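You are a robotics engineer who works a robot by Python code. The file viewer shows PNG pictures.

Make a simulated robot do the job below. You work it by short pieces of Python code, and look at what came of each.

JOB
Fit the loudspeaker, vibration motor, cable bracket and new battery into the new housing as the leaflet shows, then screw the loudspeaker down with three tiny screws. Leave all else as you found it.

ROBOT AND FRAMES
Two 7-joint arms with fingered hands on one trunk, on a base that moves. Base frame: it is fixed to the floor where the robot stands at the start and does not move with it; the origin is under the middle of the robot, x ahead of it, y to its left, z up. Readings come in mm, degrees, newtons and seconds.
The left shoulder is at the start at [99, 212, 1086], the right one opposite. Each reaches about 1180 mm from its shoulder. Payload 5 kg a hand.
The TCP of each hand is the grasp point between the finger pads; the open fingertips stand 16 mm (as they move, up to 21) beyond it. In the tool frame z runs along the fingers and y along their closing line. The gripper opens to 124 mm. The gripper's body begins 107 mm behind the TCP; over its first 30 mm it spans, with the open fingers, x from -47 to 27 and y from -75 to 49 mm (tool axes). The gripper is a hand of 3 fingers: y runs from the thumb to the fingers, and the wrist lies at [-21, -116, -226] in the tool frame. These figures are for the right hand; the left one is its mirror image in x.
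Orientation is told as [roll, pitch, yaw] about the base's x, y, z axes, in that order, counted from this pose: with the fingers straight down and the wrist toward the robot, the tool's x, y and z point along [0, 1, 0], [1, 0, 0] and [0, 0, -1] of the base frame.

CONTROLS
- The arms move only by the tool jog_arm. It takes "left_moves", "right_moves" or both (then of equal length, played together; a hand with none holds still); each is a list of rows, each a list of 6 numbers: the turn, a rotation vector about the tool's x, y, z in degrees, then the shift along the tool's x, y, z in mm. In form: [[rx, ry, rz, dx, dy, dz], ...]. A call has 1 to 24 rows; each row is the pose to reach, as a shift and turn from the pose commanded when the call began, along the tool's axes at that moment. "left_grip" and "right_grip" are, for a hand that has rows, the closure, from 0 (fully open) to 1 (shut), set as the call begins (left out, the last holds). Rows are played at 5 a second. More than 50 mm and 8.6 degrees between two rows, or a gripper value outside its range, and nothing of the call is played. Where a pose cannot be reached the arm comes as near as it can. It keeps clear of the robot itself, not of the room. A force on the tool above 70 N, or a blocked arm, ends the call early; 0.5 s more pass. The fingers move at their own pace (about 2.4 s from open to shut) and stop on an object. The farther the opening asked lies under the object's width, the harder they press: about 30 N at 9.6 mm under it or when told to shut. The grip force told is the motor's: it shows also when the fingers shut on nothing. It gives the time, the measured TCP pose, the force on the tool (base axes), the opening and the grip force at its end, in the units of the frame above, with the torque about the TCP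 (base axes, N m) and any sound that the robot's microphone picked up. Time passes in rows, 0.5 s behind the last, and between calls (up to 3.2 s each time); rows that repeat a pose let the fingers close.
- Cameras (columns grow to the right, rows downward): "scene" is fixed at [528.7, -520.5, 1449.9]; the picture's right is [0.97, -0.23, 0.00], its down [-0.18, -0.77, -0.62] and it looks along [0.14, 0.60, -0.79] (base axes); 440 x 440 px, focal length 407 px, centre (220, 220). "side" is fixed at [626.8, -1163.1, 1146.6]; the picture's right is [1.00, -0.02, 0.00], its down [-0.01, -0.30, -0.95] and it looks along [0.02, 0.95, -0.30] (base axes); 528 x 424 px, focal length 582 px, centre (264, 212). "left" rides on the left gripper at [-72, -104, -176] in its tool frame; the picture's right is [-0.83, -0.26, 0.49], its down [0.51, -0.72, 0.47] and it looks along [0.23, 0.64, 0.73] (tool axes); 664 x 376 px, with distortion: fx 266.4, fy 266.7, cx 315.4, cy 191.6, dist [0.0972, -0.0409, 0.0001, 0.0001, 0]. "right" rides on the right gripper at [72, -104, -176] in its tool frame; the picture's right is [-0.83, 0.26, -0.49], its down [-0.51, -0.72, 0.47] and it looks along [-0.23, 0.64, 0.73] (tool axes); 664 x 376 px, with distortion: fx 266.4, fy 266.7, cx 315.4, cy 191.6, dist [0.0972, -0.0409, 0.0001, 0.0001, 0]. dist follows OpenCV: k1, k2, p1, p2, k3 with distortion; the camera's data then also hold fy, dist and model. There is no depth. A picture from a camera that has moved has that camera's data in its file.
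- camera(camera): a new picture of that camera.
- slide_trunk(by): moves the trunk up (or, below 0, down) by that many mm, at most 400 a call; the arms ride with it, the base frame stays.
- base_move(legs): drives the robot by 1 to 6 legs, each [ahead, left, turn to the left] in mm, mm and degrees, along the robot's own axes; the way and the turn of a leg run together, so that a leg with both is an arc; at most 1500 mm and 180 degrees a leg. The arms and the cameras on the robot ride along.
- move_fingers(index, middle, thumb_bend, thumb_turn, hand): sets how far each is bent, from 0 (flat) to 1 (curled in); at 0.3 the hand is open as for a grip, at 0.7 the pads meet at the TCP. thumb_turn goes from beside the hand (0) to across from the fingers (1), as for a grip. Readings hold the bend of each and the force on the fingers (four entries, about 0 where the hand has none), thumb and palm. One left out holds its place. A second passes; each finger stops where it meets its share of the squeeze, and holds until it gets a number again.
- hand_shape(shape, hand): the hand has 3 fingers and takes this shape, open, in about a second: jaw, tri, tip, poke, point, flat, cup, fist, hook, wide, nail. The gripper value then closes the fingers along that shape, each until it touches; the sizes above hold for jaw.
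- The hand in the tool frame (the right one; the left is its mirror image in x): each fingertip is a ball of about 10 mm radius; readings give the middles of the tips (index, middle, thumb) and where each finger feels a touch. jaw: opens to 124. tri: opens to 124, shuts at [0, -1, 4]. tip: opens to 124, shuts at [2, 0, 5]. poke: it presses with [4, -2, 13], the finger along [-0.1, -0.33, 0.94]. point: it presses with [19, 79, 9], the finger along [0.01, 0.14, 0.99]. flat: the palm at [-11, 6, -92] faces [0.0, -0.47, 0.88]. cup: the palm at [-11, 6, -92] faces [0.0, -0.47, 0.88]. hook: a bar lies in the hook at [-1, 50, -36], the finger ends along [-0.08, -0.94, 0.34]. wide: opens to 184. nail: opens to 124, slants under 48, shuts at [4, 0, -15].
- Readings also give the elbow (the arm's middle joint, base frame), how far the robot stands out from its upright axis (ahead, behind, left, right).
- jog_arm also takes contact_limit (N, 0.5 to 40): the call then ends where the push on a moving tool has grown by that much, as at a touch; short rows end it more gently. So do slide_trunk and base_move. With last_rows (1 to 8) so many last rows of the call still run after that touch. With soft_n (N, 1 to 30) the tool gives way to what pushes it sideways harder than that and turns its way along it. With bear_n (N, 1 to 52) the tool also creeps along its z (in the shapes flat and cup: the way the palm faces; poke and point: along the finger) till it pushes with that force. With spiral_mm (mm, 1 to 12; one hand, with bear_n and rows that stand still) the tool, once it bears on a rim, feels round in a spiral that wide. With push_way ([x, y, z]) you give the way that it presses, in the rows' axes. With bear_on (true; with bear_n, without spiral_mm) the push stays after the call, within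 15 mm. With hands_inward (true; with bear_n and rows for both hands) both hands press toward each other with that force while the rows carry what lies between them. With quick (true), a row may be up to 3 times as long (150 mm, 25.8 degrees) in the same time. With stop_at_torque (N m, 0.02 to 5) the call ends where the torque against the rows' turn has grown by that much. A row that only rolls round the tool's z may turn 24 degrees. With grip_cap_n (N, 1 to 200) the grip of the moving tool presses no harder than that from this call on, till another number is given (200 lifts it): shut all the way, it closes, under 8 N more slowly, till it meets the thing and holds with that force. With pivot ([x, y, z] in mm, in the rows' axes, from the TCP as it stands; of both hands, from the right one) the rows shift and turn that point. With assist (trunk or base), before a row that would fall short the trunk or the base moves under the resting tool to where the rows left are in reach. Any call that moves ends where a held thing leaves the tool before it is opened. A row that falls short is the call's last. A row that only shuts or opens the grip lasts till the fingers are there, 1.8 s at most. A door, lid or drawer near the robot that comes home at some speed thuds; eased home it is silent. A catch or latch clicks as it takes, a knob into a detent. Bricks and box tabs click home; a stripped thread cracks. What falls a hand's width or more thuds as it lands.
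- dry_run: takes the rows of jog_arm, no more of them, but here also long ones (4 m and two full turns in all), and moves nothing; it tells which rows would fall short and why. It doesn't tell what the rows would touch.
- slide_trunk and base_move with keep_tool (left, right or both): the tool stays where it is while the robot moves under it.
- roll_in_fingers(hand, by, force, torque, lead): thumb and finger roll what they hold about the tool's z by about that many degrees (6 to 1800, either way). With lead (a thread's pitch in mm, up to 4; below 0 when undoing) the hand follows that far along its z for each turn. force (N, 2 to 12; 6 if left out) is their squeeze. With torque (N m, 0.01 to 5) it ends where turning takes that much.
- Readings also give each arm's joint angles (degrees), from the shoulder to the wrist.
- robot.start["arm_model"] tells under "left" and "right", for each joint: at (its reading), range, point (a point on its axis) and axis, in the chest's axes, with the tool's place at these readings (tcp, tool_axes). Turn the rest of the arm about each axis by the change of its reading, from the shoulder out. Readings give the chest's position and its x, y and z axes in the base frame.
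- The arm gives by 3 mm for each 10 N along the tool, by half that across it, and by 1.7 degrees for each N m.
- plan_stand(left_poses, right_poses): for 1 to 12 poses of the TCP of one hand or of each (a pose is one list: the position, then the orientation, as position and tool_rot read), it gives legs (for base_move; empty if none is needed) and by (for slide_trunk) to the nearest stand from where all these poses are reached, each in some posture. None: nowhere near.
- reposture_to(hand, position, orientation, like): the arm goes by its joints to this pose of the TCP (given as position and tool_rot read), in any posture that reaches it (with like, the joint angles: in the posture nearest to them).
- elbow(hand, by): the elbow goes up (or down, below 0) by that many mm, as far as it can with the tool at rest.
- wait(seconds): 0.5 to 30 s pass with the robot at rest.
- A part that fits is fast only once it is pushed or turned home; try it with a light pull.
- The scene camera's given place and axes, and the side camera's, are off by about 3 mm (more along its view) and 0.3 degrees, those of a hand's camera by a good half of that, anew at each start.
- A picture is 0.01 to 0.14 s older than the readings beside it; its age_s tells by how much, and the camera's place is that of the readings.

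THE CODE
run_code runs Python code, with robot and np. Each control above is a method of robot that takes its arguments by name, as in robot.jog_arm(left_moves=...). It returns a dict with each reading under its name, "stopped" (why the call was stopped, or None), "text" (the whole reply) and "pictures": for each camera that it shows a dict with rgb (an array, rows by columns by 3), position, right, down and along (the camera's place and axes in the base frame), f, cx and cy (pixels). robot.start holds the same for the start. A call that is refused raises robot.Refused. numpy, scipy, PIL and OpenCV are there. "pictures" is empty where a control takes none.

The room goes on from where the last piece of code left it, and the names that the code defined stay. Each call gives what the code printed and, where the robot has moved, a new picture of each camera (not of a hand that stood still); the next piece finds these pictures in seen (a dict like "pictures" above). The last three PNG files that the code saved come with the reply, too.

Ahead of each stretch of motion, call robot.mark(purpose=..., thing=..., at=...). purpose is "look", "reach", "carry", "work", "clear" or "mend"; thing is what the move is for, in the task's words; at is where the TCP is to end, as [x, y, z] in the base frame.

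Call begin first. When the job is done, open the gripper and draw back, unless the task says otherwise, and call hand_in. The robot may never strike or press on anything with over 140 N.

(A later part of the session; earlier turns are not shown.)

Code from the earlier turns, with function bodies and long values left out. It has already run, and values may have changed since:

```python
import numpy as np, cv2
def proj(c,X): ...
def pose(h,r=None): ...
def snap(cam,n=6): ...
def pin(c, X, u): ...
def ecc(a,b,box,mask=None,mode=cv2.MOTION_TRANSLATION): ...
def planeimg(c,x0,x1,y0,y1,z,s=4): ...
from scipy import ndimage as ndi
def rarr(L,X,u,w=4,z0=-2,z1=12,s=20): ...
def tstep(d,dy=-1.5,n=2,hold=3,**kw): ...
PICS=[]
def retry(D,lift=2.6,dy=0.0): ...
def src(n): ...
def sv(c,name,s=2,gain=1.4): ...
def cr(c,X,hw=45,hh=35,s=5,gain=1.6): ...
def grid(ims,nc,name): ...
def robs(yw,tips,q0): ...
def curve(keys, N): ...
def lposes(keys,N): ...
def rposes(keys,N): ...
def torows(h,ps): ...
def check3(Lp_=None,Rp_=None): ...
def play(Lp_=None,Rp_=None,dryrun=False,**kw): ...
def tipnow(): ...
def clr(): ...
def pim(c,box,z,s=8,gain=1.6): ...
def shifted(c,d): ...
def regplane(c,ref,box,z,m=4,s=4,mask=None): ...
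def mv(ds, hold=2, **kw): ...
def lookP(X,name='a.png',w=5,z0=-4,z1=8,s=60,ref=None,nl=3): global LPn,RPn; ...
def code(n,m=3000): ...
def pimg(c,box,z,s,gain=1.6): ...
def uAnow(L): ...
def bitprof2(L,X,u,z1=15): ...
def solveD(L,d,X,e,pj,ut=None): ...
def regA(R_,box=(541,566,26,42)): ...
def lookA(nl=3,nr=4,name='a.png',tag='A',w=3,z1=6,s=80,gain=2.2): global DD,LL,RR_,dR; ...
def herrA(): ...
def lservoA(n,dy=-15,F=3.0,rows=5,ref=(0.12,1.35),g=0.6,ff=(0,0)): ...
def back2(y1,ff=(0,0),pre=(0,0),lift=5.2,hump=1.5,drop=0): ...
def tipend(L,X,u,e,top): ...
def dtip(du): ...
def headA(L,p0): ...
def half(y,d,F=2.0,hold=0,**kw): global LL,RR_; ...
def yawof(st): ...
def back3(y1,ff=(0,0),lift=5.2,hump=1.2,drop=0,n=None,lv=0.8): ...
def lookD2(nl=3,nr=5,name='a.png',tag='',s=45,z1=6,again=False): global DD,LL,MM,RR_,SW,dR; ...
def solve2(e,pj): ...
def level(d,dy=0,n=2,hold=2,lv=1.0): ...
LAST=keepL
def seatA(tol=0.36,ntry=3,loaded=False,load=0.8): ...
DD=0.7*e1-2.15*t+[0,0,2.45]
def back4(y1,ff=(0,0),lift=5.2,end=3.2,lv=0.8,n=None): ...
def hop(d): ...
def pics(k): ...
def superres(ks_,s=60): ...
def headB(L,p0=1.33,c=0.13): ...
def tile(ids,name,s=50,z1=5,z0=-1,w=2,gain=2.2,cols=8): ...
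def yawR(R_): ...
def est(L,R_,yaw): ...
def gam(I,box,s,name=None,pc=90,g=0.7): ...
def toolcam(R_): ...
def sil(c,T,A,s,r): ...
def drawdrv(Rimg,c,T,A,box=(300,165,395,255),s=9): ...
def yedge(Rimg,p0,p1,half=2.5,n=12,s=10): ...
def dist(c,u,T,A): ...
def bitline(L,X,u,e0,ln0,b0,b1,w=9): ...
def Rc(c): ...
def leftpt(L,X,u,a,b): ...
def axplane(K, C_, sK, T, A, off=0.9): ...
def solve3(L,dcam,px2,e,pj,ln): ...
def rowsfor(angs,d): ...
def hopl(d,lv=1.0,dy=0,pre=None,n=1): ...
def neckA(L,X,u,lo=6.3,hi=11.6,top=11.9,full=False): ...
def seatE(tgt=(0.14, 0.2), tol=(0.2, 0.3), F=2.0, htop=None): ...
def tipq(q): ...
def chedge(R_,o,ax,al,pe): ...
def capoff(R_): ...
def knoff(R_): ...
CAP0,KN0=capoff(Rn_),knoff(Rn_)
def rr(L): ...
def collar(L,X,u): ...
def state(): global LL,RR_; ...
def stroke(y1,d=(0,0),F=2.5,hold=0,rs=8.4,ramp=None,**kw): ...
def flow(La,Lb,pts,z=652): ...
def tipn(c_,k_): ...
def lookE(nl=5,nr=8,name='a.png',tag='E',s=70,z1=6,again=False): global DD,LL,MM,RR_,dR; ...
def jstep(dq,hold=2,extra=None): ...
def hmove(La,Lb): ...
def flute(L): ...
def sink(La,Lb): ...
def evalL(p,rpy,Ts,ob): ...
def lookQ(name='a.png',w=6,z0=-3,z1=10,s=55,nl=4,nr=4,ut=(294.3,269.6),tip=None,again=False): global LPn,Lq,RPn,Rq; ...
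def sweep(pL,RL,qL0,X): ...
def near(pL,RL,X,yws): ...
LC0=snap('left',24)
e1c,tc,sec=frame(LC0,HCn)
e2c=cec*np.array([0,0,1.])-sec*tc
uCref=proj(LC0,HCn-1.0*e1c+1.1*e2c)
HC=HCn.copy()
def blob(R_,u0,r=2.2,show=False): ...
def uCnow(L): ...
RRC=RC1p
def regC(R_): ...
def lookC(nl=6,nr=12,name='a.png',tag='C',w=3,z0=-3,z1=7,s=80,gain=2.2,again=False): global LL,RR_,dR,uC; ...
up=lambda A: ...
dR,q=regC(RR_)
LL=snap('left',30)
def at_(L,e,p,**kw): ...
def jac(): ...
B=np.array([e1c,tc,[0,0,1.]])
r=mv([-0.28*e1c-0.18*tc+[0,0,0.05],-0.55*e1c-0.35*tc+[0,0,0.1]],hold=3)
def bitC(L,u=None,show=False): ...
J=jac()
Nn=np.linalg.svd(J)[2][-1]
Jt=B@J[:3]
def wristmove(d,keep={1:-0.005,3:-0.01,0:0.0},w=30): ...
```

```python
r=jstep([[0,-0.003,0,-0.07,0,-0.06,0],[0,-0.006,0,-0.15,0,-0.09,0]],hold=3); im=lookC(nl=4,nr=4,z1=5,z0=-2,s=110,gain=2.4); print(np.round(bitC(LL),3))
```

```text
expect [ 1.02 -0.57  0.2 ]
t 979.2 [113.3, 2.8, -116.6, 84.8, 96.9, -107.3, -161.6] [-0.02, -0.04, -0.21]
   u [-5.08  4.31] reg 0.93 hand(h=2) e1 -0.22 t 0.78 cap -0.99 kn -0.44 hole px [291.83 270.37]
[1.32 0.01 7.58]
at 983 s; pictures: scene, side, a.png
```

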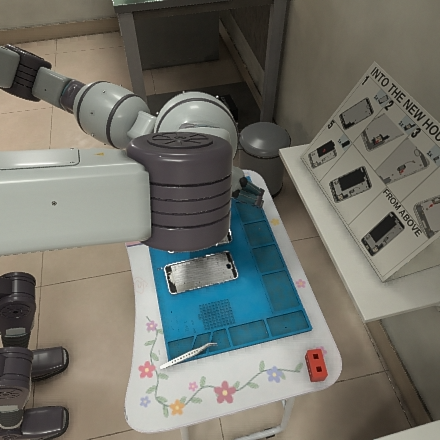

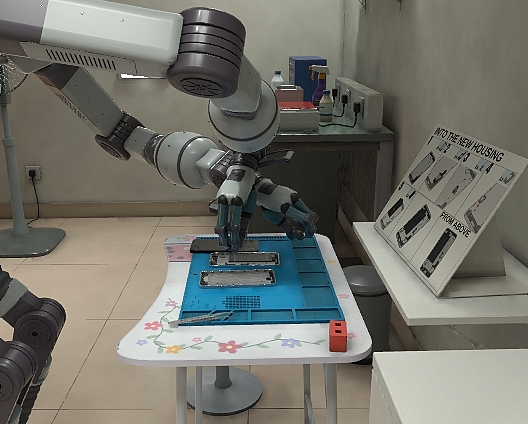

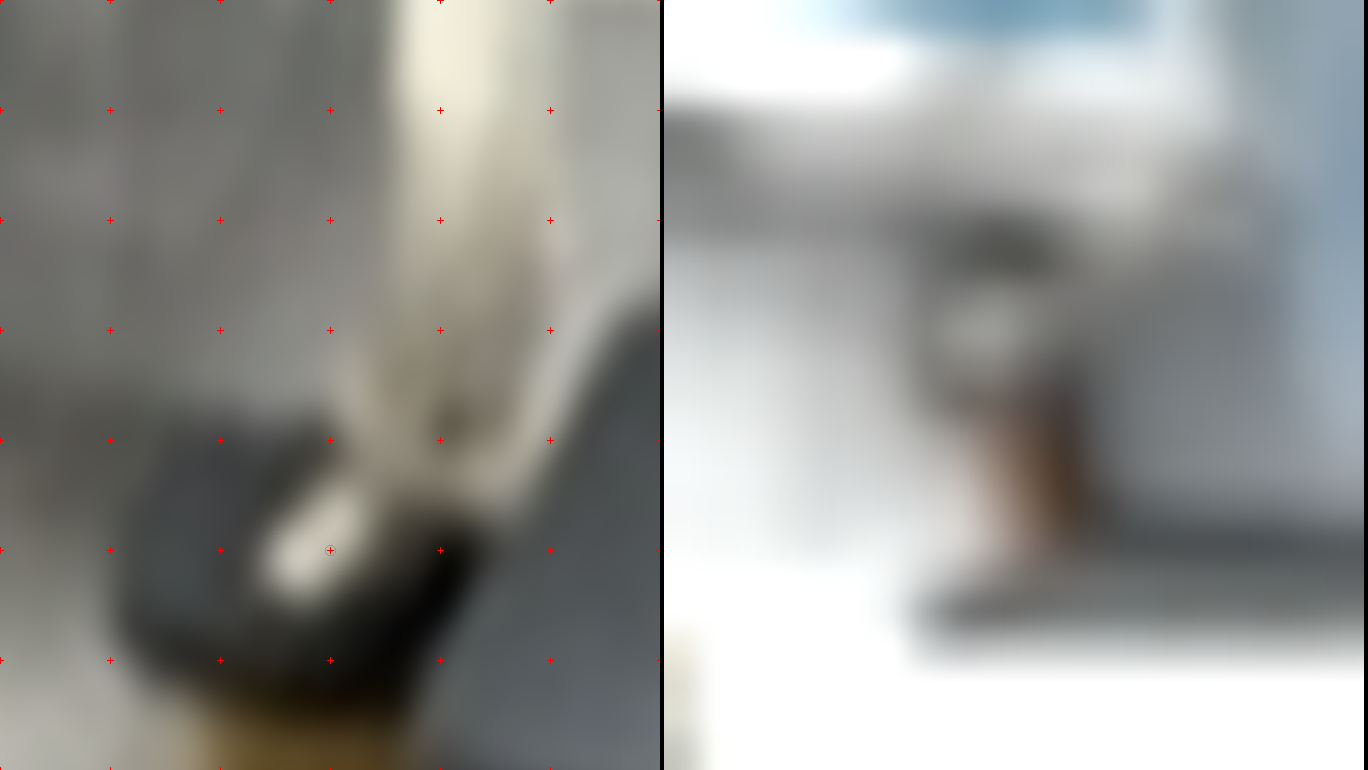

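```python
cs=[p_ for p_ in PICS if p_[1]=='C']
for p_ in cs[5:]:
    L=p_[2]; print(p_[0],'housing',(uCnow(L)-uCref).round(1),'old housing',ecc(LC0,L,(450,45,500,115))[0].round(1),'pockets',ecc(LC0,L,(350,170,400,260))[0].round(1),'display',ecc(LC0,L,(465,250,540,310))[0].round(1),'batt',ecc(LC0,L,(435,165,500,240))[0].round(1),'leaflet',ecc(LC0,L,(160,290,250,360))[0].round(1))
print([k for k in LAST]); print(LAST.get('text','')[:3000])
for p_ in cs[5:]:
    st=p_[2]['st']; print(p_[0],{k:st[k] for k in st if 'chest' in k or 'base' in k or 'trunk' in k})
```

```text
943.4 housing [1.2 1. ] old housing [0.8 0.6] pockets [0.6 0. ] display [1.5 0.3] batt [1.2 0.3] leaflet [0.2 0.1]
944.7 housing [1.2 0.9] old housing [0.8 0.6] pockets [ 0.6 -0. ] display [1.6 0.2] batt [1.2 0.3] leaflet [0.2 0.1]
945.8 housing [-2.   2.5] old housing [0.8 0.5] pockets [ 0.6 -0. ] display [1.5 0.3] batt [0.2 1. ] leaflet [0.2 0.1]
945.8 housing [-3.   2.9] old housing [0.8 0.5] pockets [0.6 0. ] display [1.5 0.3] batt [-0.2  1.2] leaflet [0.2 0.1]
969.7 housing [-3.5  3.7] old housing [0.7 0.9] pockets [ 0.6 -0. ] display [1.4 0.4] batt [-0.4  1.7] leaflet [0.2 0.1]
979.2 housing [-5.1  4.3] old housing [0.7 0.8] pockets [ 0.6 -0. ] display [1.5 0.3] batt [-1.   1.9] leaflet [0.2 0.1]
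['stopped', 'text', 't', 'left_position', 'left_tool_rot', 'left_wrist_force', 'left_mean force', 'left_ft_torque', 'left_width', 'left_grasp_force', 'left_shape', 'left_bend', 'left_finger forces', 'left_fingertips', 'left_joint angles', 'left_elbow', 'right_position', 'right_tool_rot', 'right_wrist_force', 'right_mean force', 'right_ft_torque', 'right_width', 'right_grasp_force', 'right_shape', 'right_bend', 'right_finger forces', 'right_fingertips', 'right_touch', 'right_joint angles', 'right_elbow', "right joints allow a turn about the tool's z of", 'trunk travel left (down, up)', 'robot x, y, heading', 'stands out', 'chest position', 'chest axes', 'pictures']
t: 979.2
left_position: [755.9, 100.0, 689.3]
left_tool_rot: [32.1, -26.5, -61.3]
left_wrist_force: [0.4, -0.7, 0.4]
left_mean force: [0.25, 0.34, -0.09]
left_ft_torque: [0.02, 0.02, -0.01]
left_width: 20.5
left_grasp_force: 0.1
left_shape: nail
left_bend: [0.72, 0.93, 0.5, 1.0]
left_finger forces: [0.0, 0.0, 0.1, 0.1, 0.1, 0.0]
left_fingertips: [[-4.4, 19.5, -13.8], [13.0, -4.4, -57.5], [-2.8, -22.1, -15.9]]
left_joint angles: [53.4, 43.0, -48.9, 105.4, 14.5, -20.8, 2.1]
left_elbow: [242.8, 518.1, 857.6]
right_position: [589.5, 33.6, 701.7]
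right_tool_rot: [2.1, -9.2, -114.0]
right_wrist_force: [-0.9, 0.5, 0.7]
right_mean force: [-0.02, -0.04, -0.21]
right_ft_torque: [0.04, -0.03, 0.03]
right_width: 6.5
right_grasp_force: 6.1
right_shape: fingers
right_bend: [0.66, 0.7, 0.72, 1.0]
right_finger forces: [4.5, 4.4, 0.0, 0.0, 4.4, 0.0]
right_fingertips: [[2.8, 13.4, 4.3], [-14.9, 8.6, 4.1], [1.1, -6.6, 1.8]]
right_touch: [[-1.9, 8.7, 3.9], [-8.5, 6.5, 4.2], [-2.3, 1.0, 3.0]]
right_joint angles: [113.3, 2.8, -116.6, 84.8, 96.9, -107.3, -161.6]
right_elbow: [554.9, -204.4, 1109.1]
right joints allow a turn about the tool's z of: [280.0, -10.0]
trunk travel left (down, up): [-384.0, 179.0]
robot x, y, heading: [3.0, -4.3, -0.1]
stands out: [779.0, 276.0, 614.0, 294.0]
chest position: [63.9, -0.1, 1199.7]
chest axes: [[0.8597, 0.0, -0.5108], [0.0, 1.0, 0.0], [0.5108, 0.0, 0.8597]]
943.4 {'trunk travel left (down, up)': [-384.0, 179.0], 'chest position': [63.9, -0.1, 1199.7], 'chest axes': [[0.8597, 0.0, -0.5108], [0.0, 1.0, 0.0], [0.5108, 0.0, 0.8597]]}
944.7 {'trunk travel left (down, up)': [-384.0, 179.0], 'chest position': [63.9, -0.1, 1199.7], 'chest axes': [[0.8597, 0.0, -0.5109], [0.0, 1.0, 0.0], [0.5109, 0.0, 0.8597]]}
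945.8 {'trunk travel left (down, up)': [-384.0, 179.0], 'chest position': [63.9, -0.1, 1199.7], 'chest axes': [[0.8597, 0.0, -0.5108], [0.0, 1.0, 0.0], [0.5108, 0.0, 0.8597]]}
945.8 {'trunk travel left (down, up)': [-384.0, 179.0], 'chest position': [63.9, -0.1, 1199.7], 'chest axes': [[0.8597, 0.0, -0.5108], [0.0, 1.0, 0.0], [0.5108, 0.0, 0.8597]]}
969.7 {'trunk travel left (down, up)': [-384.0, 179.0], 'chest position': [63.9, -0.1, 1199.7], 'chest axes': [[0.8597, 0.0, -0.5108], [0.0, 1.0, 0.0], [0.5108, 0.0, 0.8597]]}
979.2 {'trunk travel left (down, up)': [-384.0, 179.0], 'chest position': [63.9, -0.1, 1199.7], 'chest axes': [[0.8597, 0.0, -0.5108], [0.0, 1.0, 0.0], [0.5108, 0.0, 0.8597]]}
at 983 s; pictures: none, as the robot has not moved
```

```python
robot.mark(purpose='mend',thing='third tiny screw (leaning in the hole)',at=[float(x) for x in pose('right')[0]-0.7*e1c+[0,0,0.8]])
r=mv([-0.15*e1c+[0,0,0.45],-0.7*e1c-0.1*tc+[0,0,0.8]],hold=3); im=lookC(nl=4,nr=4,z1=5,z0=-2,s=110,gain=2.4); print(np.round(bitC(LL),3).tolist(),r['right_joint angles'])
```

```text
t 985.4 None F [-0.02, 0.21, -0.42] ff [4.5 4.4 4.3] tip [587.7  28.9 656. ] []
   u [-5.97  4.23] reg 0.91 hand(h=2) e1 -0.48 t 0.22 cap -1.61 kn -0.71 hole px [292.3  270.86]
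[0.406, 0.013, 8.66] [113.3, 2.9, -116.5, 84.7, 96.9, -107.4, -161.7]
at 985 s; pictures: scene, side, a.png
```

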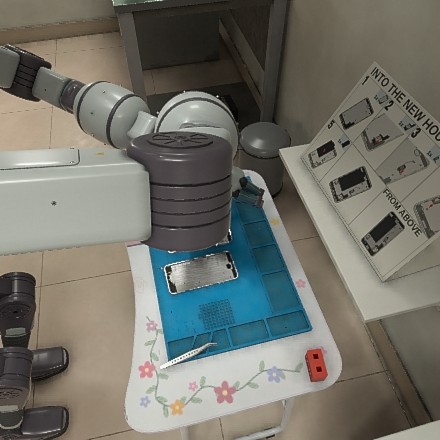

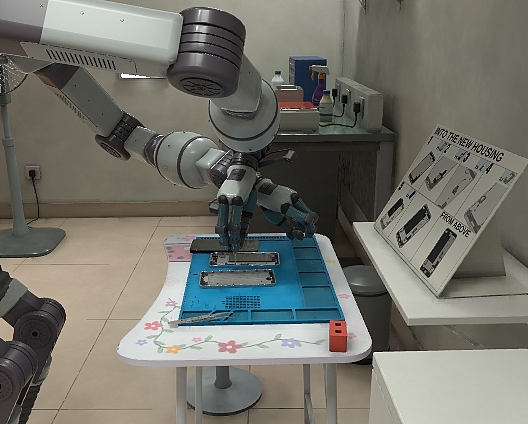

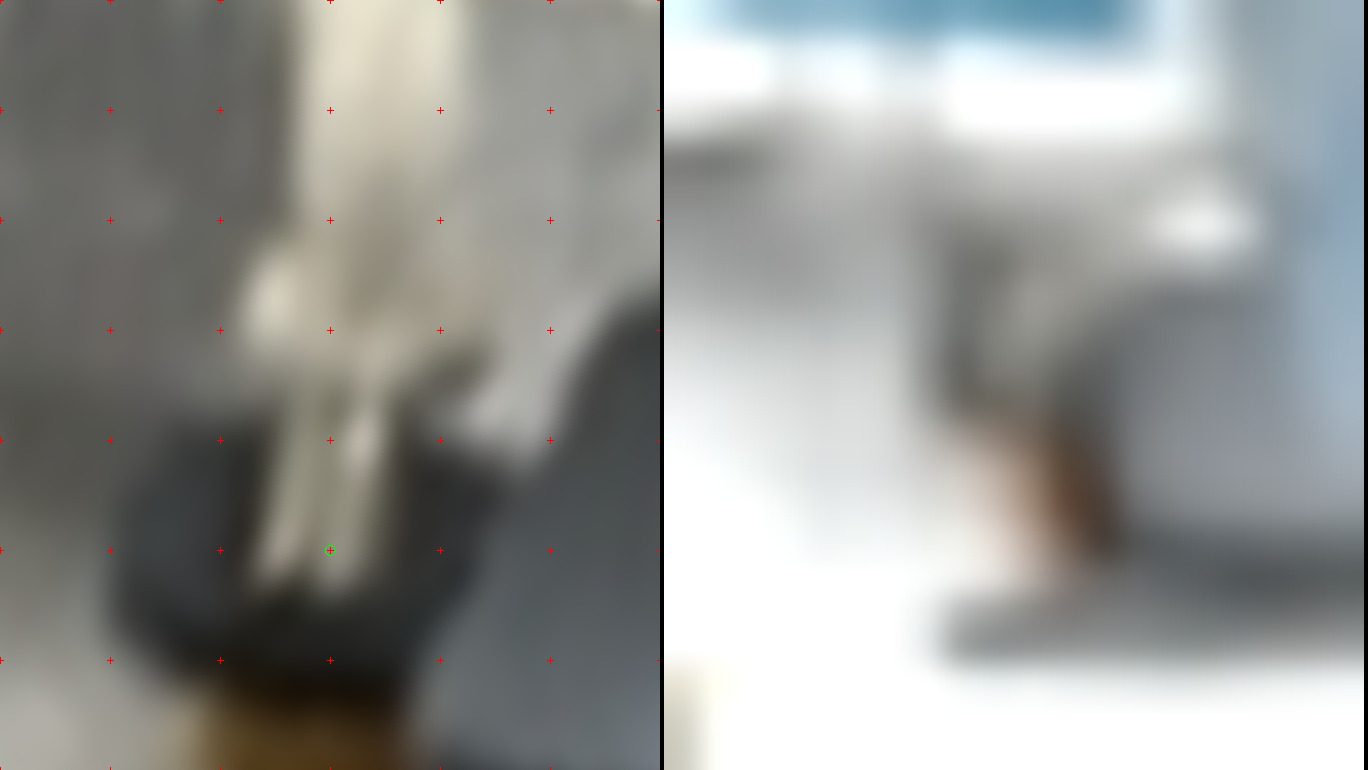

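```python
def uCnow(L):
    return uCref+ecc(LC0,L,(630,46,660,66))[0]
print(ecc(LC0,LL,(625,44,660,66))[0],ecc(LC0,LL,(630,46,660,66))[0],ecc(LC0,LL,(590,55,622,90))[0])
J=jac(); Jp=np.linalg.pinv(J); print('dq for -2 deg',(Jp@np.r_[0,0,0,0,0,-2.]).round(2),'for shift',(Jp[:,:3]@(-0.45*e1c+0.35*tc)).round(2))
robot.mark(purpose='work',thing='third tiny screw (start the thread and drive it)',at=[float(x) for x in pose('right')[0]+[0,0,-2]])
r=tstep(-0.4*e1c+0.3*tc,dy=-2,n=2,hold=3); im=lookC(nl=6,nr=6,z1=5,z0=-2,s=110,gain=2.4); print(np.round(bitC(LL),3).tolist(),r['right_joint angles'])
```

```text
[-6.24  3.8 ] [-6.5   3.98] [-5.42  4.56]
dq for -2 deg [-0.25  0.17  0.39 -0.66  0.92 -0.04  1.13] for shift [-0.01 -0.06  0.01 -0.1   0.   -0.02 -0.05]
t 986.5 yaw -115.6 None F [0.17, 0.14, -0.27] ff [4.6 4.4 4.3]
   u [-6.86  4.14] reg 0.92 hand(h=2) e1 -0.33 t 0.91 cap -1.25 kn -0.54 hole px [291.88 270.22]
[0.038, 0.014, 8.42] [113.1, 2.9, -116.1, 84.2, 97.6, -107.5, -160.5]
at 987 s; pictures: scene, side, a.png
```

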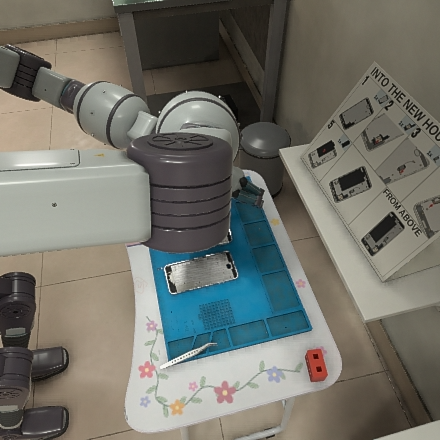

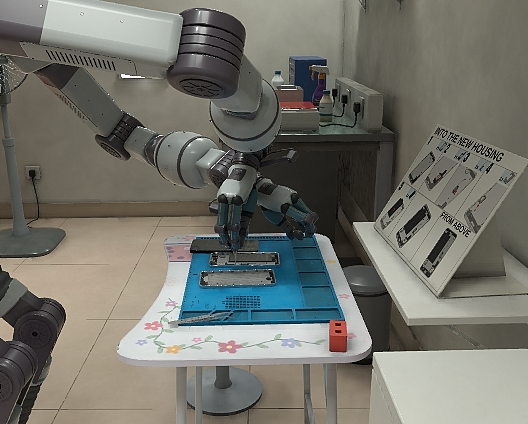

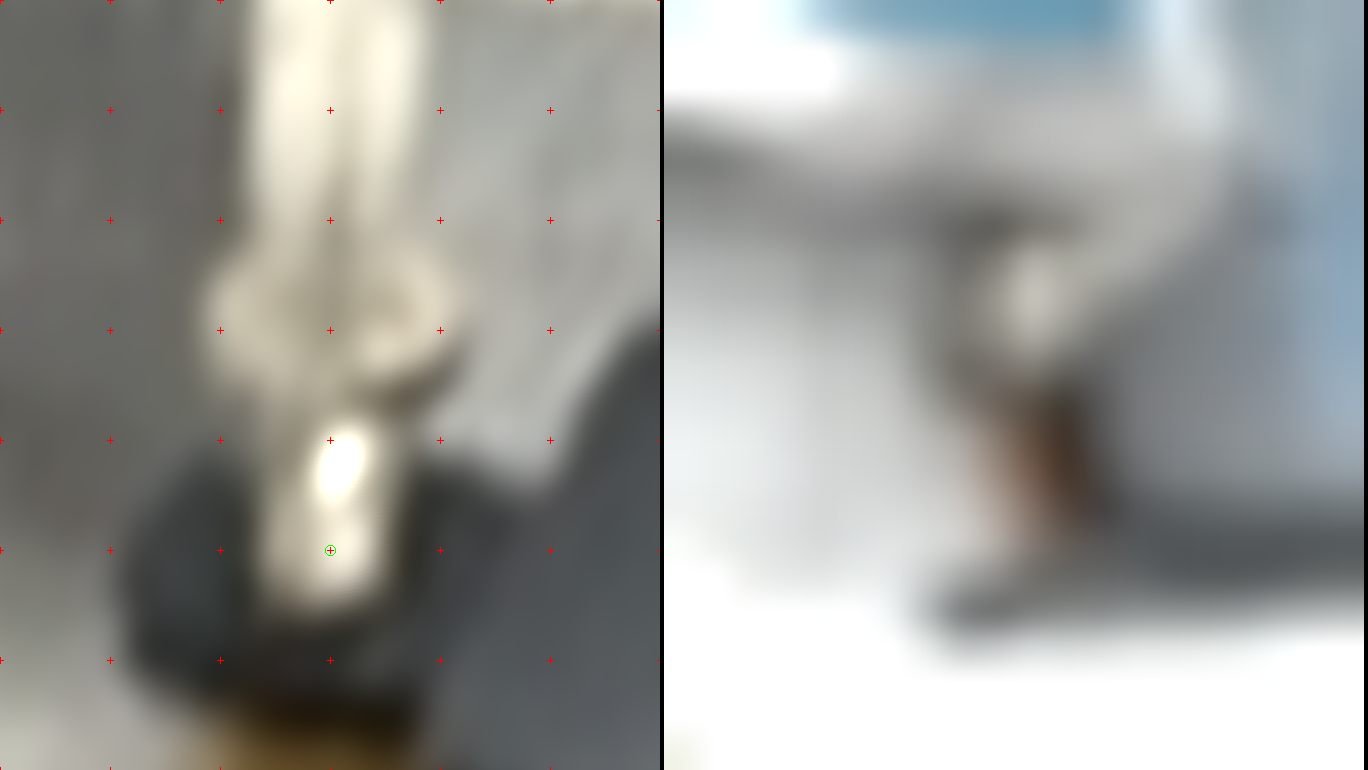

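```python
LC1=cs[0][2]; uC1=uCref+(ecc(LC0,LC1,(625,44,660,66))[0]+ecc(LC0,LC1,(590,55,622,90))[0]*np.array([1.05,1.02]))/2
def hp(I):
    g=np.log(np.maximum(I.mean(2),0)+12); return (ndi.gaussian_filter(g,1.0)-ndi.gaussian_filter(g,5)).astype(np.float32)
I_,a_,b_=rarr(LC1,HC,uC1,w=6,z0=-8,z1=4,s=10); TC=hp(I_); A_,B_=np.meshgrid(a_,b_)
MC=(((A_>1.9)&(A_<4.3)&(B_>-2.5)&(B_<3.3))|((B_<-1.1)&(B_>-7)&(A_>-4.8)&(A_<3.3+0.55*(B_+4).clip(-9,0)))|((A_<-1.3)&(A_>-2.8)&(B_<0)&(B_>-2))).astype(np.float32)
def uCnow(L):
    u=uCref+ecc(LC0,L,(625,44,660,66))[0]
    for it in range(2):
        G=hp(rarr(L,HC,u,w=6,z0=-8,z1=4,s=10)[0]); M=np.array([[np.corrcoef(TC[MC>0],np.roll(G,(-i,-j),(0,1))[MC>0])[0,1] for j in range(-4,5)] for i in range(-4,5)]); i,j=np.unravel_index(M[1:-1,1:-1].argmax(),(7,7)); i+=1; j+=1; sp=lambda a,b,c_:np.clip(.5*(a-c_)/(a-2*b+c_),-1,1)
        de,dp=(j-4+sp(*M[i,j-1:j+2]))/10,-(i-4+sp(*M[i-1:i+2,j]))/10; u=proj(pin(L,HC,u),HC+de*e1c+dp*e2c)
    return u
print(uCnow(LC0)-uCref,uCnow(LL)-uCref)
r=tstep([0,0,-0.65],dy=-2,n=2,hold=3); im=lookC(nl=4,nr=4,z1=5,z0=-2,s=110,gain=2.4); print(np.round(bitC(LL),3).tolist(),r['right_joint angles'])
```

```text
[0.09 0.16] [-6.23  4.52]
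t 987.7 yaw -118.1 None F [-0.14, 0.03, -0.21] ff [4.7 4.4 4.3]
   u [-5.92  4.57] reg 0.87 hand(h=2) e1 -1.60 t 0.03 cap -2.12 kn -0.49 hole px [293.3 270.7]
[-0.056, 0.007, 8.54] [112.7, 3.2, -115.6, 83.3, 98.5, -107.5, -159.1]
at 988 s; pictures: scene, side, a.png
```

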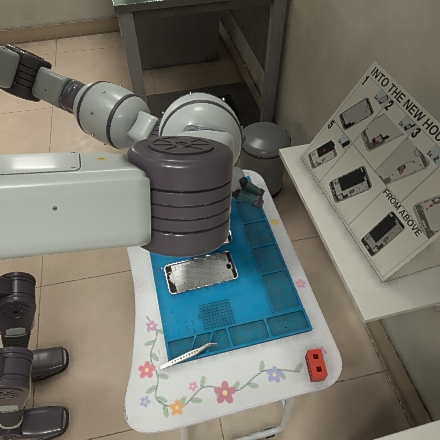

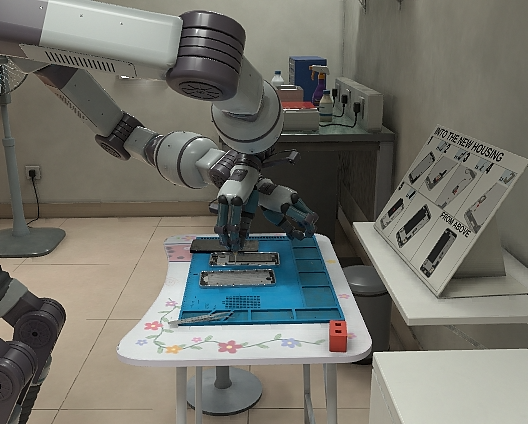

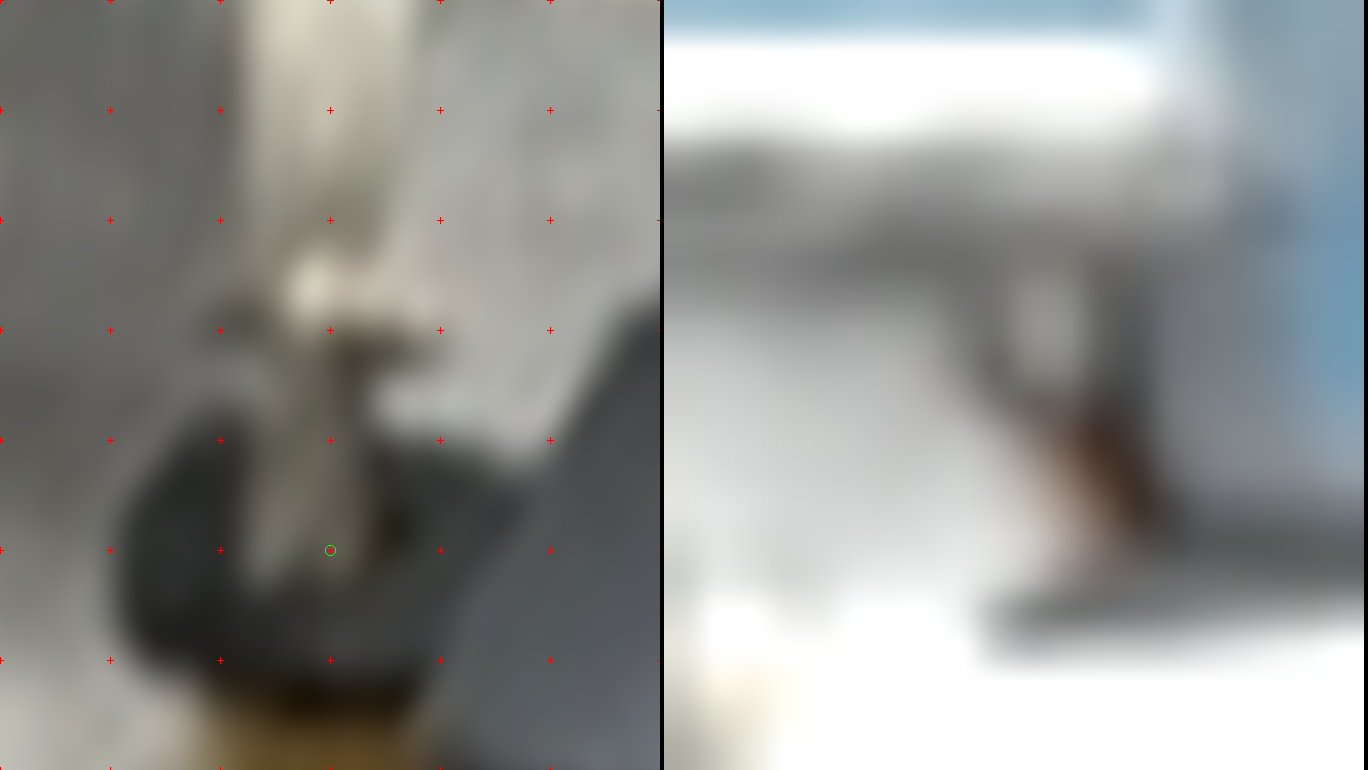

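```python
r=mv([0.25*tc+[0,0,0.1],0.5*tc+[0,0,0.15]],hold=3); im=lookC(nl=4,nr=4,z1=5,z0=-2,s=110,gain=2.4); print(np.round(bitC(LL),3).tolist(),r['right_joint angles'])
```

```text
t 989.0 None F [-0.06, -0.24, 0.01] ff [4.9 4.5 4.4] tip [586.4  30.9 655.2] []
   u [-6.03  4.71] reg 0.82 hand(h=2) e1 -1.12 t 1.59 cap -2.28 kn -1.14 hole px [292.19 269.28]
[0.052, 0.019, 8.36] [112.6, 3.1, -115.6, 83.3, 98.5, -107.5, -159.0]
at 989 s; pictures: scene, side, a.png
```

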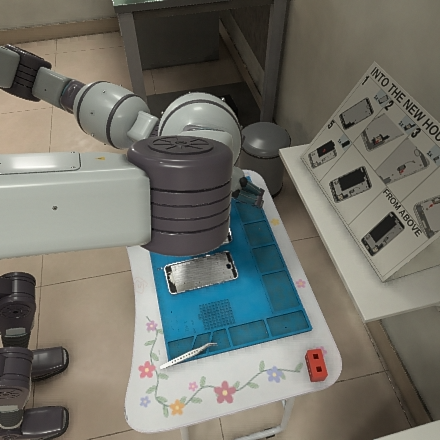

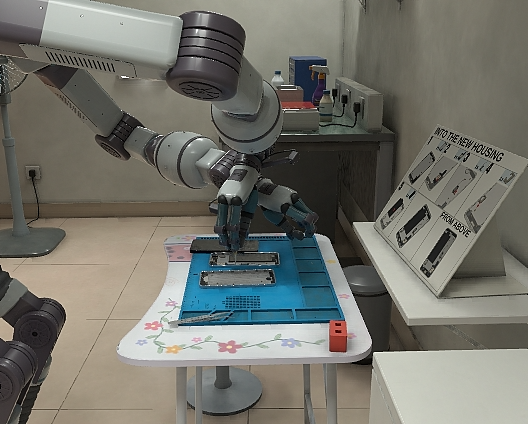

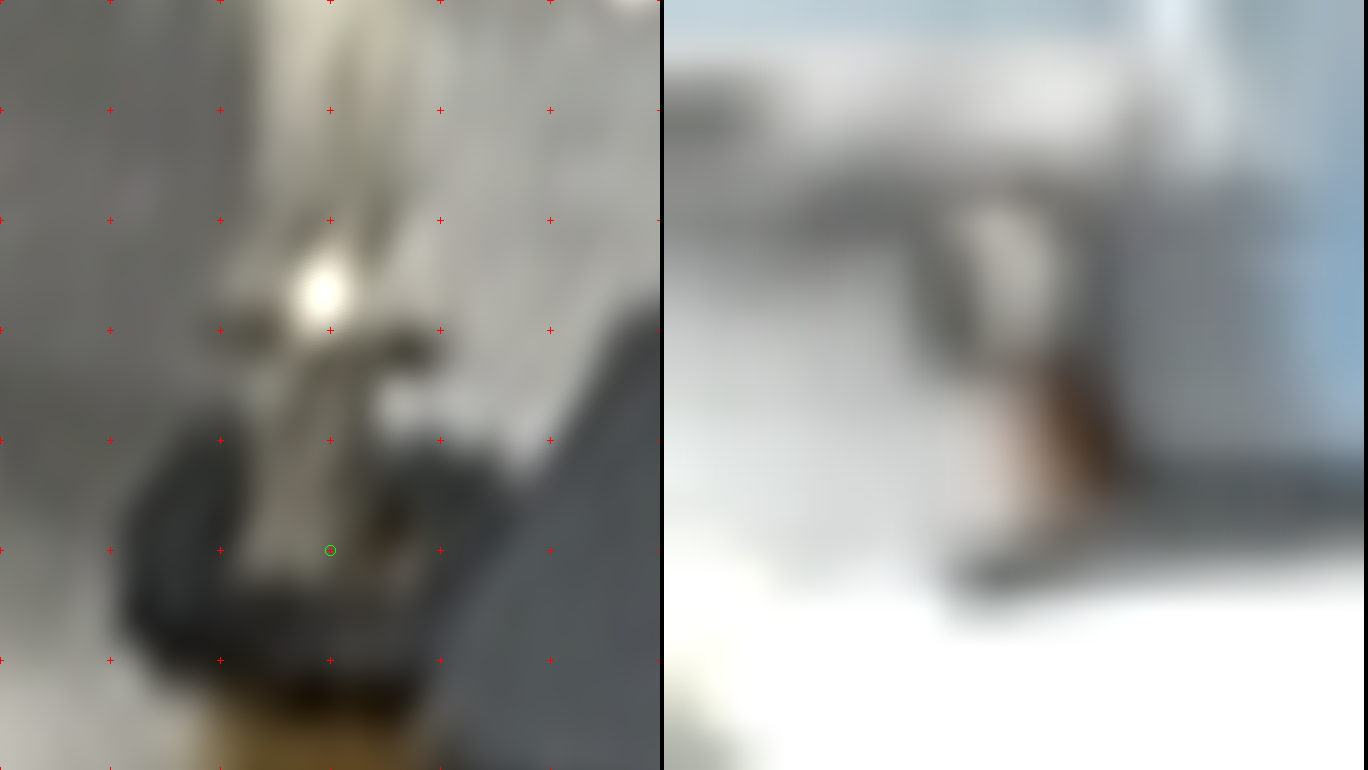

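```python
robot.mark(purpose='mend',thing='third tiny screw (lift it off the rim and set it in anew)',at=[float(x) for x in pose('right')[0]+0.3*e1c-1.05*tc+[0,0,1.9]])
E=lambda e,t_,z:e*e1c+t_*tc+np.array([0,0,z])
r=mv([E(0,-0.1,0.7),E(0.1,-0.4,1.7),E(0.45,-1.3,3.5),E(0.35,-1.15,2.6),E(0.3,-1.05,1.9)],hold=3); im=lookC(nl=10,nr=20,z1=6,z0=-2,s=100,gain=2.4); print(np.round(bitC(LL),3).tolist(),r['right_joint angles'])
```

```text
t 990.9 None F [-0.02, 0.13, -0.06] ff [4.7 4.4 4.3] tip [587.1  28.1 656.4] []
   u [-6.01  4.64] reg 0.94 hand(h=2) e1 0.45 t -0.45 cap -1.66 kn -0.58 hole px [291.79 271.82]
[0.191, 0.017, 10.37] [112.8, 3.4, -115.4, 83.6, 98.5, -107.7, -159.0]
at 991 s; pictures: scene, side, a.png
```

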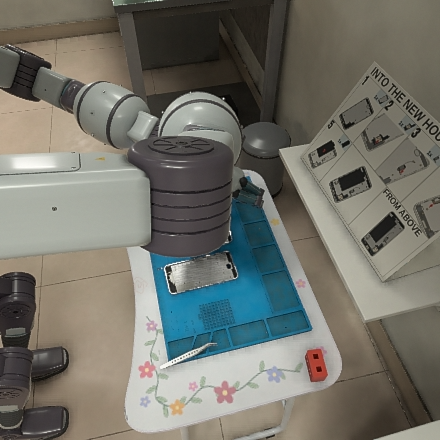

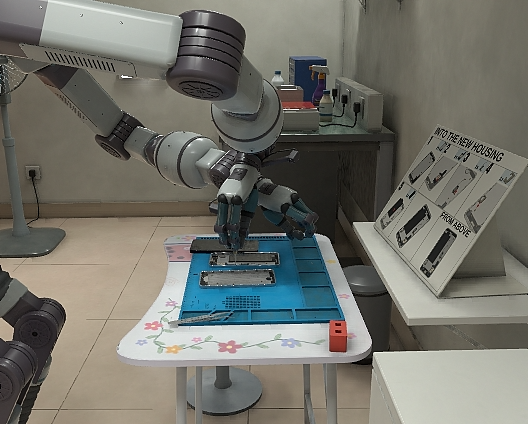

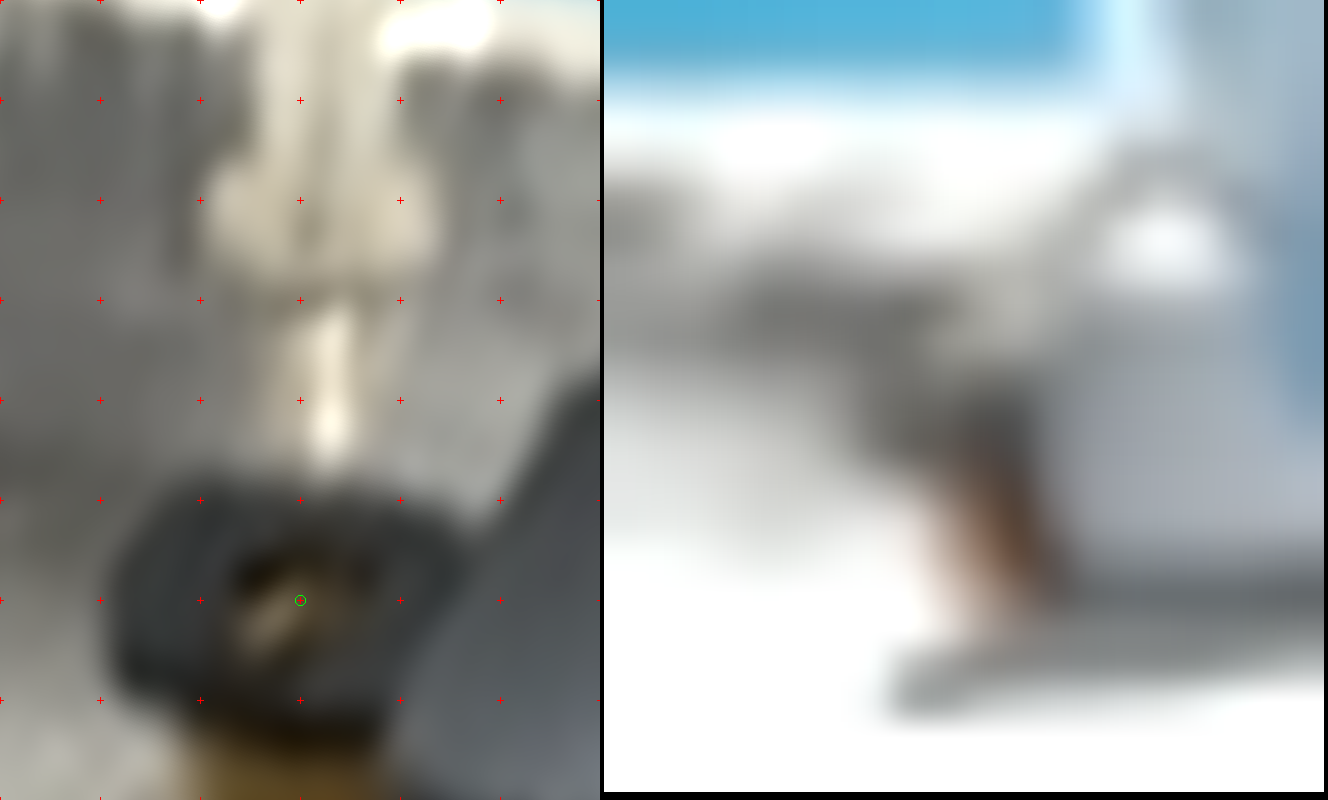

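```python
RR_=snap('right',40); LL=snap('left',24); uC=uCnow(LL); Rh2=RR_; Lh2=LL
def regE(R_,ref=None,box=(556,598,33,52),z=651.0,s=4,init=None):
    ref=RRC if ref is None else ref; d,q=regC(R_)
    f=lambda I:(lambda g:ndi.gaussian_filter(g,s*0.45)-ndi.gaussian_filter(g,s*1.8))(np.log(np.maximum(I,0)+15)).astype(np.float32)
    A=f(planeimg(ref,*box,z,s).mean(2)); m=2; Bm=f(planeimg(d,box[0]-m,box[1]+m,box[2]-m,box[3]+m,z,s).mean(2))
    W=np.array([[1,0,m*s],[0,1,m*s]],np.float32); cc,W=cv2.findTransformECC(A,Bm,W,cv2.MOTION_EUCLIDEAN,(3,60,1e-6),None,1)
    pc=np.array([(HC[0]-box[0])*s-.5,(HC[1]-box[2])*s-.5,1]); o=(W@pc-pc[:2])/s-m; d=shifted(d,np.array([-o[0],-o[1],0]))
    return d,round(cc,2),round(float(np.degrees(np.arctan2(W[1,0],W[0,0]))),2),o.round(2)
cs=[p_ for p_ in PICS if p_[1]=='C']
for p_ in cs+[(0,0,LL,RR_)]:
    d,cc,th,o=regE(p_[3]); e,ln,s=bitC(p_[2]); print(p_[0],cc,'rot',th,o,'cap %.2f kn %.2f lean %.4f'%(capoff(p_[3])-CAP0,knoff(p_[3])-KN0,ln),end=''); solveD(p_[2],d,HC,e,s-6.42,np.array([293.05,270.15]))
L936=None
```

```text
937.6 0.93 rot 0.11 [ 0.1  -0.03] cap -0.73 kn -0.33 lean 0.0221   e1 0.02 proj 3.80 | t -0.45 h 4.37 xy [ 0.1  -0.44] res [-0.45  0.49] px/mm [0.6  0.56]
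938.7 0.92 rot 0.17 [0.12 0.01] cap -1.18 kn -0.43 lean 0.0211   e1 0.03 proj 2.93 | t -0.51 h 3.25 xy [ 0.11 -0.5 ] res [-0.47  0.51] px/mm [0.6  0.56]
939.8 0.91 rot 0.21 [0.11 0.03] cap -2.48 kn -0.78 lean 0.0397   e1 -0.64 proj 2.24 | t 0.29 h 2.98 xy [0.54 0.45] res [-0.27  0.29] px/mm [0.6  0.56]
941.1 0.91 rot -0.01 [ 0.08 -0.04] cap -1.24 kn -0.36 lean 0.0237   e1 0.46 proj 1.85 | t 1.32 h 3.25 xy [-0.79  1.15] res [-0.47  0.5 ] px/mm [0.59 0.55]
942.2 0.92 rot 0.42 [0.18 0.02] cap -1.81 kn -0.33 lean 0.0220   e1 0.03 proj 2.33 | t -0.22 h 2.72 xy [ 0.03 -0.22] res [-0.28  0.3 ] px/mm [0.6  0.56]
943.4 0.91 rot -0.15 [ 0.05 -0.07] cap -1.97 kn -0.41 lean 0.0205   e1 -0.45 proj 1.76 | t 0.84 h 2.78 xy [0.21 0.93] res [-0.45  0.48] px/mm [0.6  0.56]
944.7 0.91 rot -0.01 [ 0.07 -0.03] cap -1.55 kn -0.45 lean 0.0188   e1 -0.46 proj 1.88 | t 0.75 h 2.87 xy [0.24 0.85] res [-0.49  0.52] px/mm [0.6  0.56]
945.8 0.91 rot 0.73 [0.24 0.1 ] cap -0.87 kn -0.44 lean 0.0172   e1 1.29 proj 1.22 | t 0.36 h 1.77 xy [-1.34  0.01] res [-0.44  0.47] px/mm [0.6  0.56]
945.8 0.9 rot 0.61 [0.22 0.08] cap -0.78 kn -0.50 lean 0.0211   e1 1.35 proj 1.13 | t 0.37 h 1.67 xy [-1.4  0. ] res [-0.47  0.5 ] px/mm [0.6  0.56]
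969.7 0.9 rot 0.25 [0.13 0.  ] cap -1.30 kn -0.51 lean 0.0149   e1 1.30 proj 0.92 | t 0.83 h 1.74 xy [-1.47  0.45] res [-0.66  0.71] px/mm [0.59 0.55]
979.2 0.9 rot 1.02 [0.29 0.13] cap -0.99 kn -0.44 lean 0.0133   e1 1.36 proj 1.22 | t 0.10 h 1.58 xy [-1.34 -0.26] res [-0.55  0.59] px/mm [0.6  0.56]
985.4 0.89 rot 1.37 [0.35 0.2 ] cap -1.61 kn -0.71 lean 0.0128   e1 0.48 proj 2.27 | t -0.19 h 2.67 xy [-0.41 -0.31] res [-0.59  0.63] px/mm [0.6  0.57]
986.5 0.89 rot 1.02 [0.27 0.15] cap -1.25 kn -0.54 lean 0.0137   e1 0.01 proj 2.24 | t 0.74 h 3.31 xy [-0.21  0.71] res [-0.49  0.55] px/mm [0.62 0.55]
987.7 0.84 rot 0.67 [0.12 0.06] cap -2.12 kn -0.49 lean 0.0071   e1 -0.06 proj 2.12 | t -0.65 h 2.15 xy [ 0.23 -0.61] res [-0.83  1.01] px/mm [0.65 0.54]
989.0 0.8 rot 0.57 [0.1  0.06] cap -2.28 kn -1.14 lean 0.0187   e1 0.05 proj 1.94 | t 0.99 h 3.12 xy [-0.31  0.95] res [-1.05  1.27] px/mm [0.65 0.54]
990.9 0.91 rot 0.88 [0.2  0.16] cap -1.66 kn -0.58 lean 0.0173   e1 0.19 proj 3.95 | t -0.51 h 4.51 xy [-0.05 -0.55] res [-0.66  0.79] px/mm [0.65 0.54]
0 0.91 rot 0.88 [0.2  0.16] cap -1.28 kn -0.68 lean 0.0171   e1 0.19 proj 3.89 | t -0.51 h 4.44 xy [-0.05 -0.54] res [-0.63  0.75] px/mm [0.65 0.54]
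at 991 s; pictures: none, as the robot has not moved
```

```python
def lookD(nl=8,nr=16,z1=5,**kw):
    global dR,DD
    im=lookC(nl=nl,nr=nr,z1=z1,z0=-2,s=110 if z1<=5 else 90,gain=2.4,**kw); dR,cc,th,o=regE(RR_); e,ln,s=bitC(LL,uC); print('   cc',cc,'rot',th,'lean %.4f'%ln,LAST['right_joint angles']); DD=solveD(LL,dR,HC,e,s-6.42,np.array([293.05,270.15])); return im
robot.mark(purpose='carry',thing='third tiny screw into the loudspeaker hole',at=[float(x) for x in pose('right')[0]+E(-0.2,0.65,-2.5)])
r=mv([E(-0.08,0.3,-0.35),E(-0.16,0.6,-0.7)],hold=3); im=lookD()
```

```text
t 992.0 None F [0.04, 0.18, -0.38] ff [4.7 4.4 4.3] tip [586.8  30.3 657.9] []
   u [-6.04  4.68] reg 0.91 hand(h=2) e1 -0.02 t 0.48 cap -0.84 kn -0.61 hole px [291.75 270.75]
   cc 0.87 rot 0.65 lean 0.0148 [112.7, 3.3, -115.4, 83.4, 98.5, -107.7, -159.0]
   e1 -0.34 proj 3.29 | t 0.48 h 4.42 xy [0.2  0.56] res [-0.62  0.75] px/mm [0.65 0.54]
at 992 s; pictures: scene, side, a.png
```

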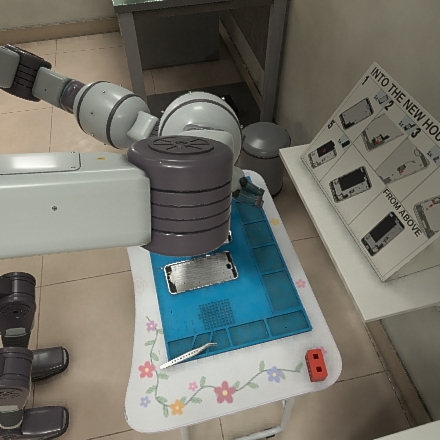

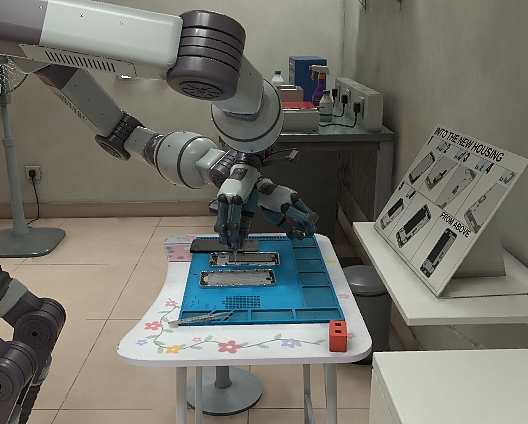

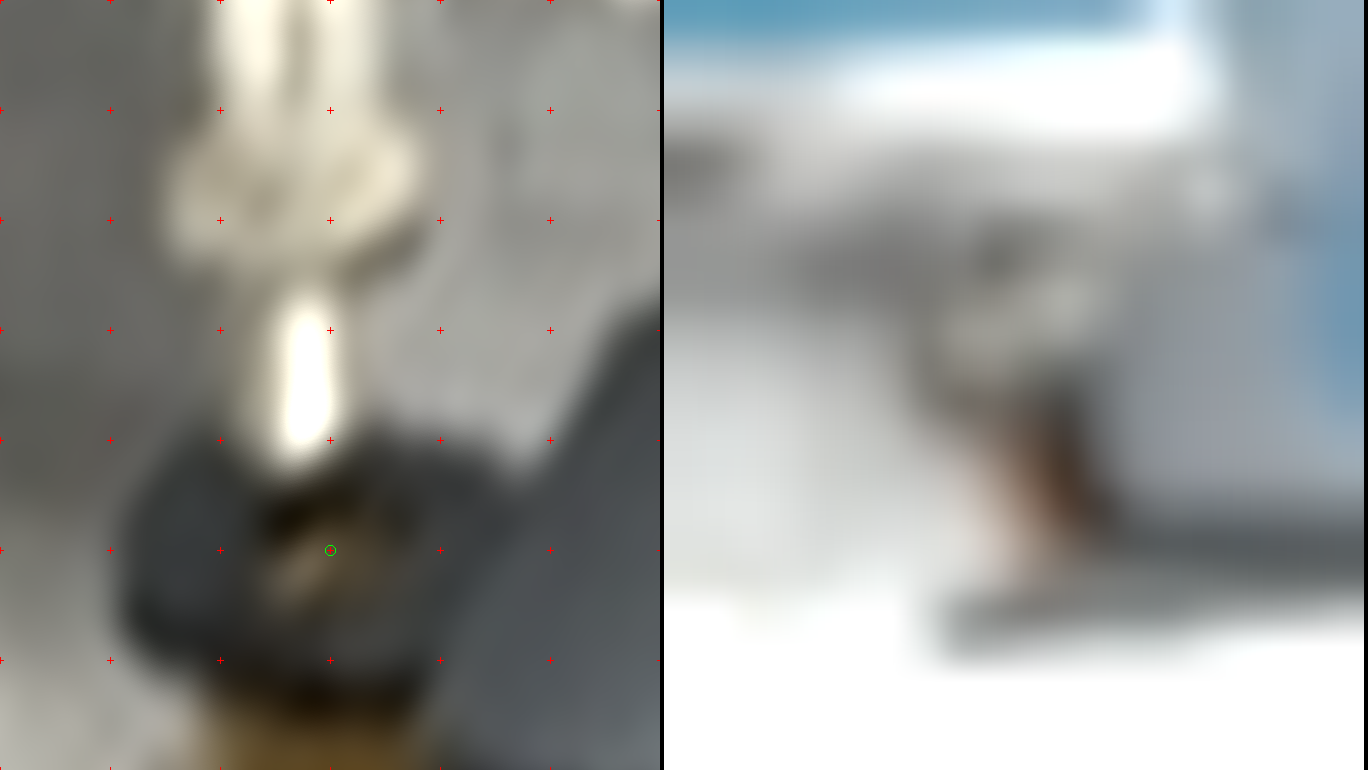

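```python
r=mv([E(0.09,0,-0.4),E(0.18,0,-0.85)],hold=3); im=lookD()
```

```text
t 993.1 None F [-0.02, -0.36, -0.08] ff [4.6 4.4 4.3] tip [585.8  28.5 656.3] []
   u [-6.03  4.6 ] reg 0.92 hand(h=2) e1 -0.47 t -0.17 cap -1.68 kn -0.51 hole px [292.44 271.22]
   cc 0.89 rot 0.8 lean 0.0184 [112.6, 3.4, -115.4, 83.5, 98.4, -107.6, -159.0]
   e1 0.08 proj 2.63 | t -0.46 h 2.91 xy [ 0.04 -0.47] res [-0.52  0.62] px/mm [0.66 0.55]
at 994 s; pictures: scene, side, a.png
```

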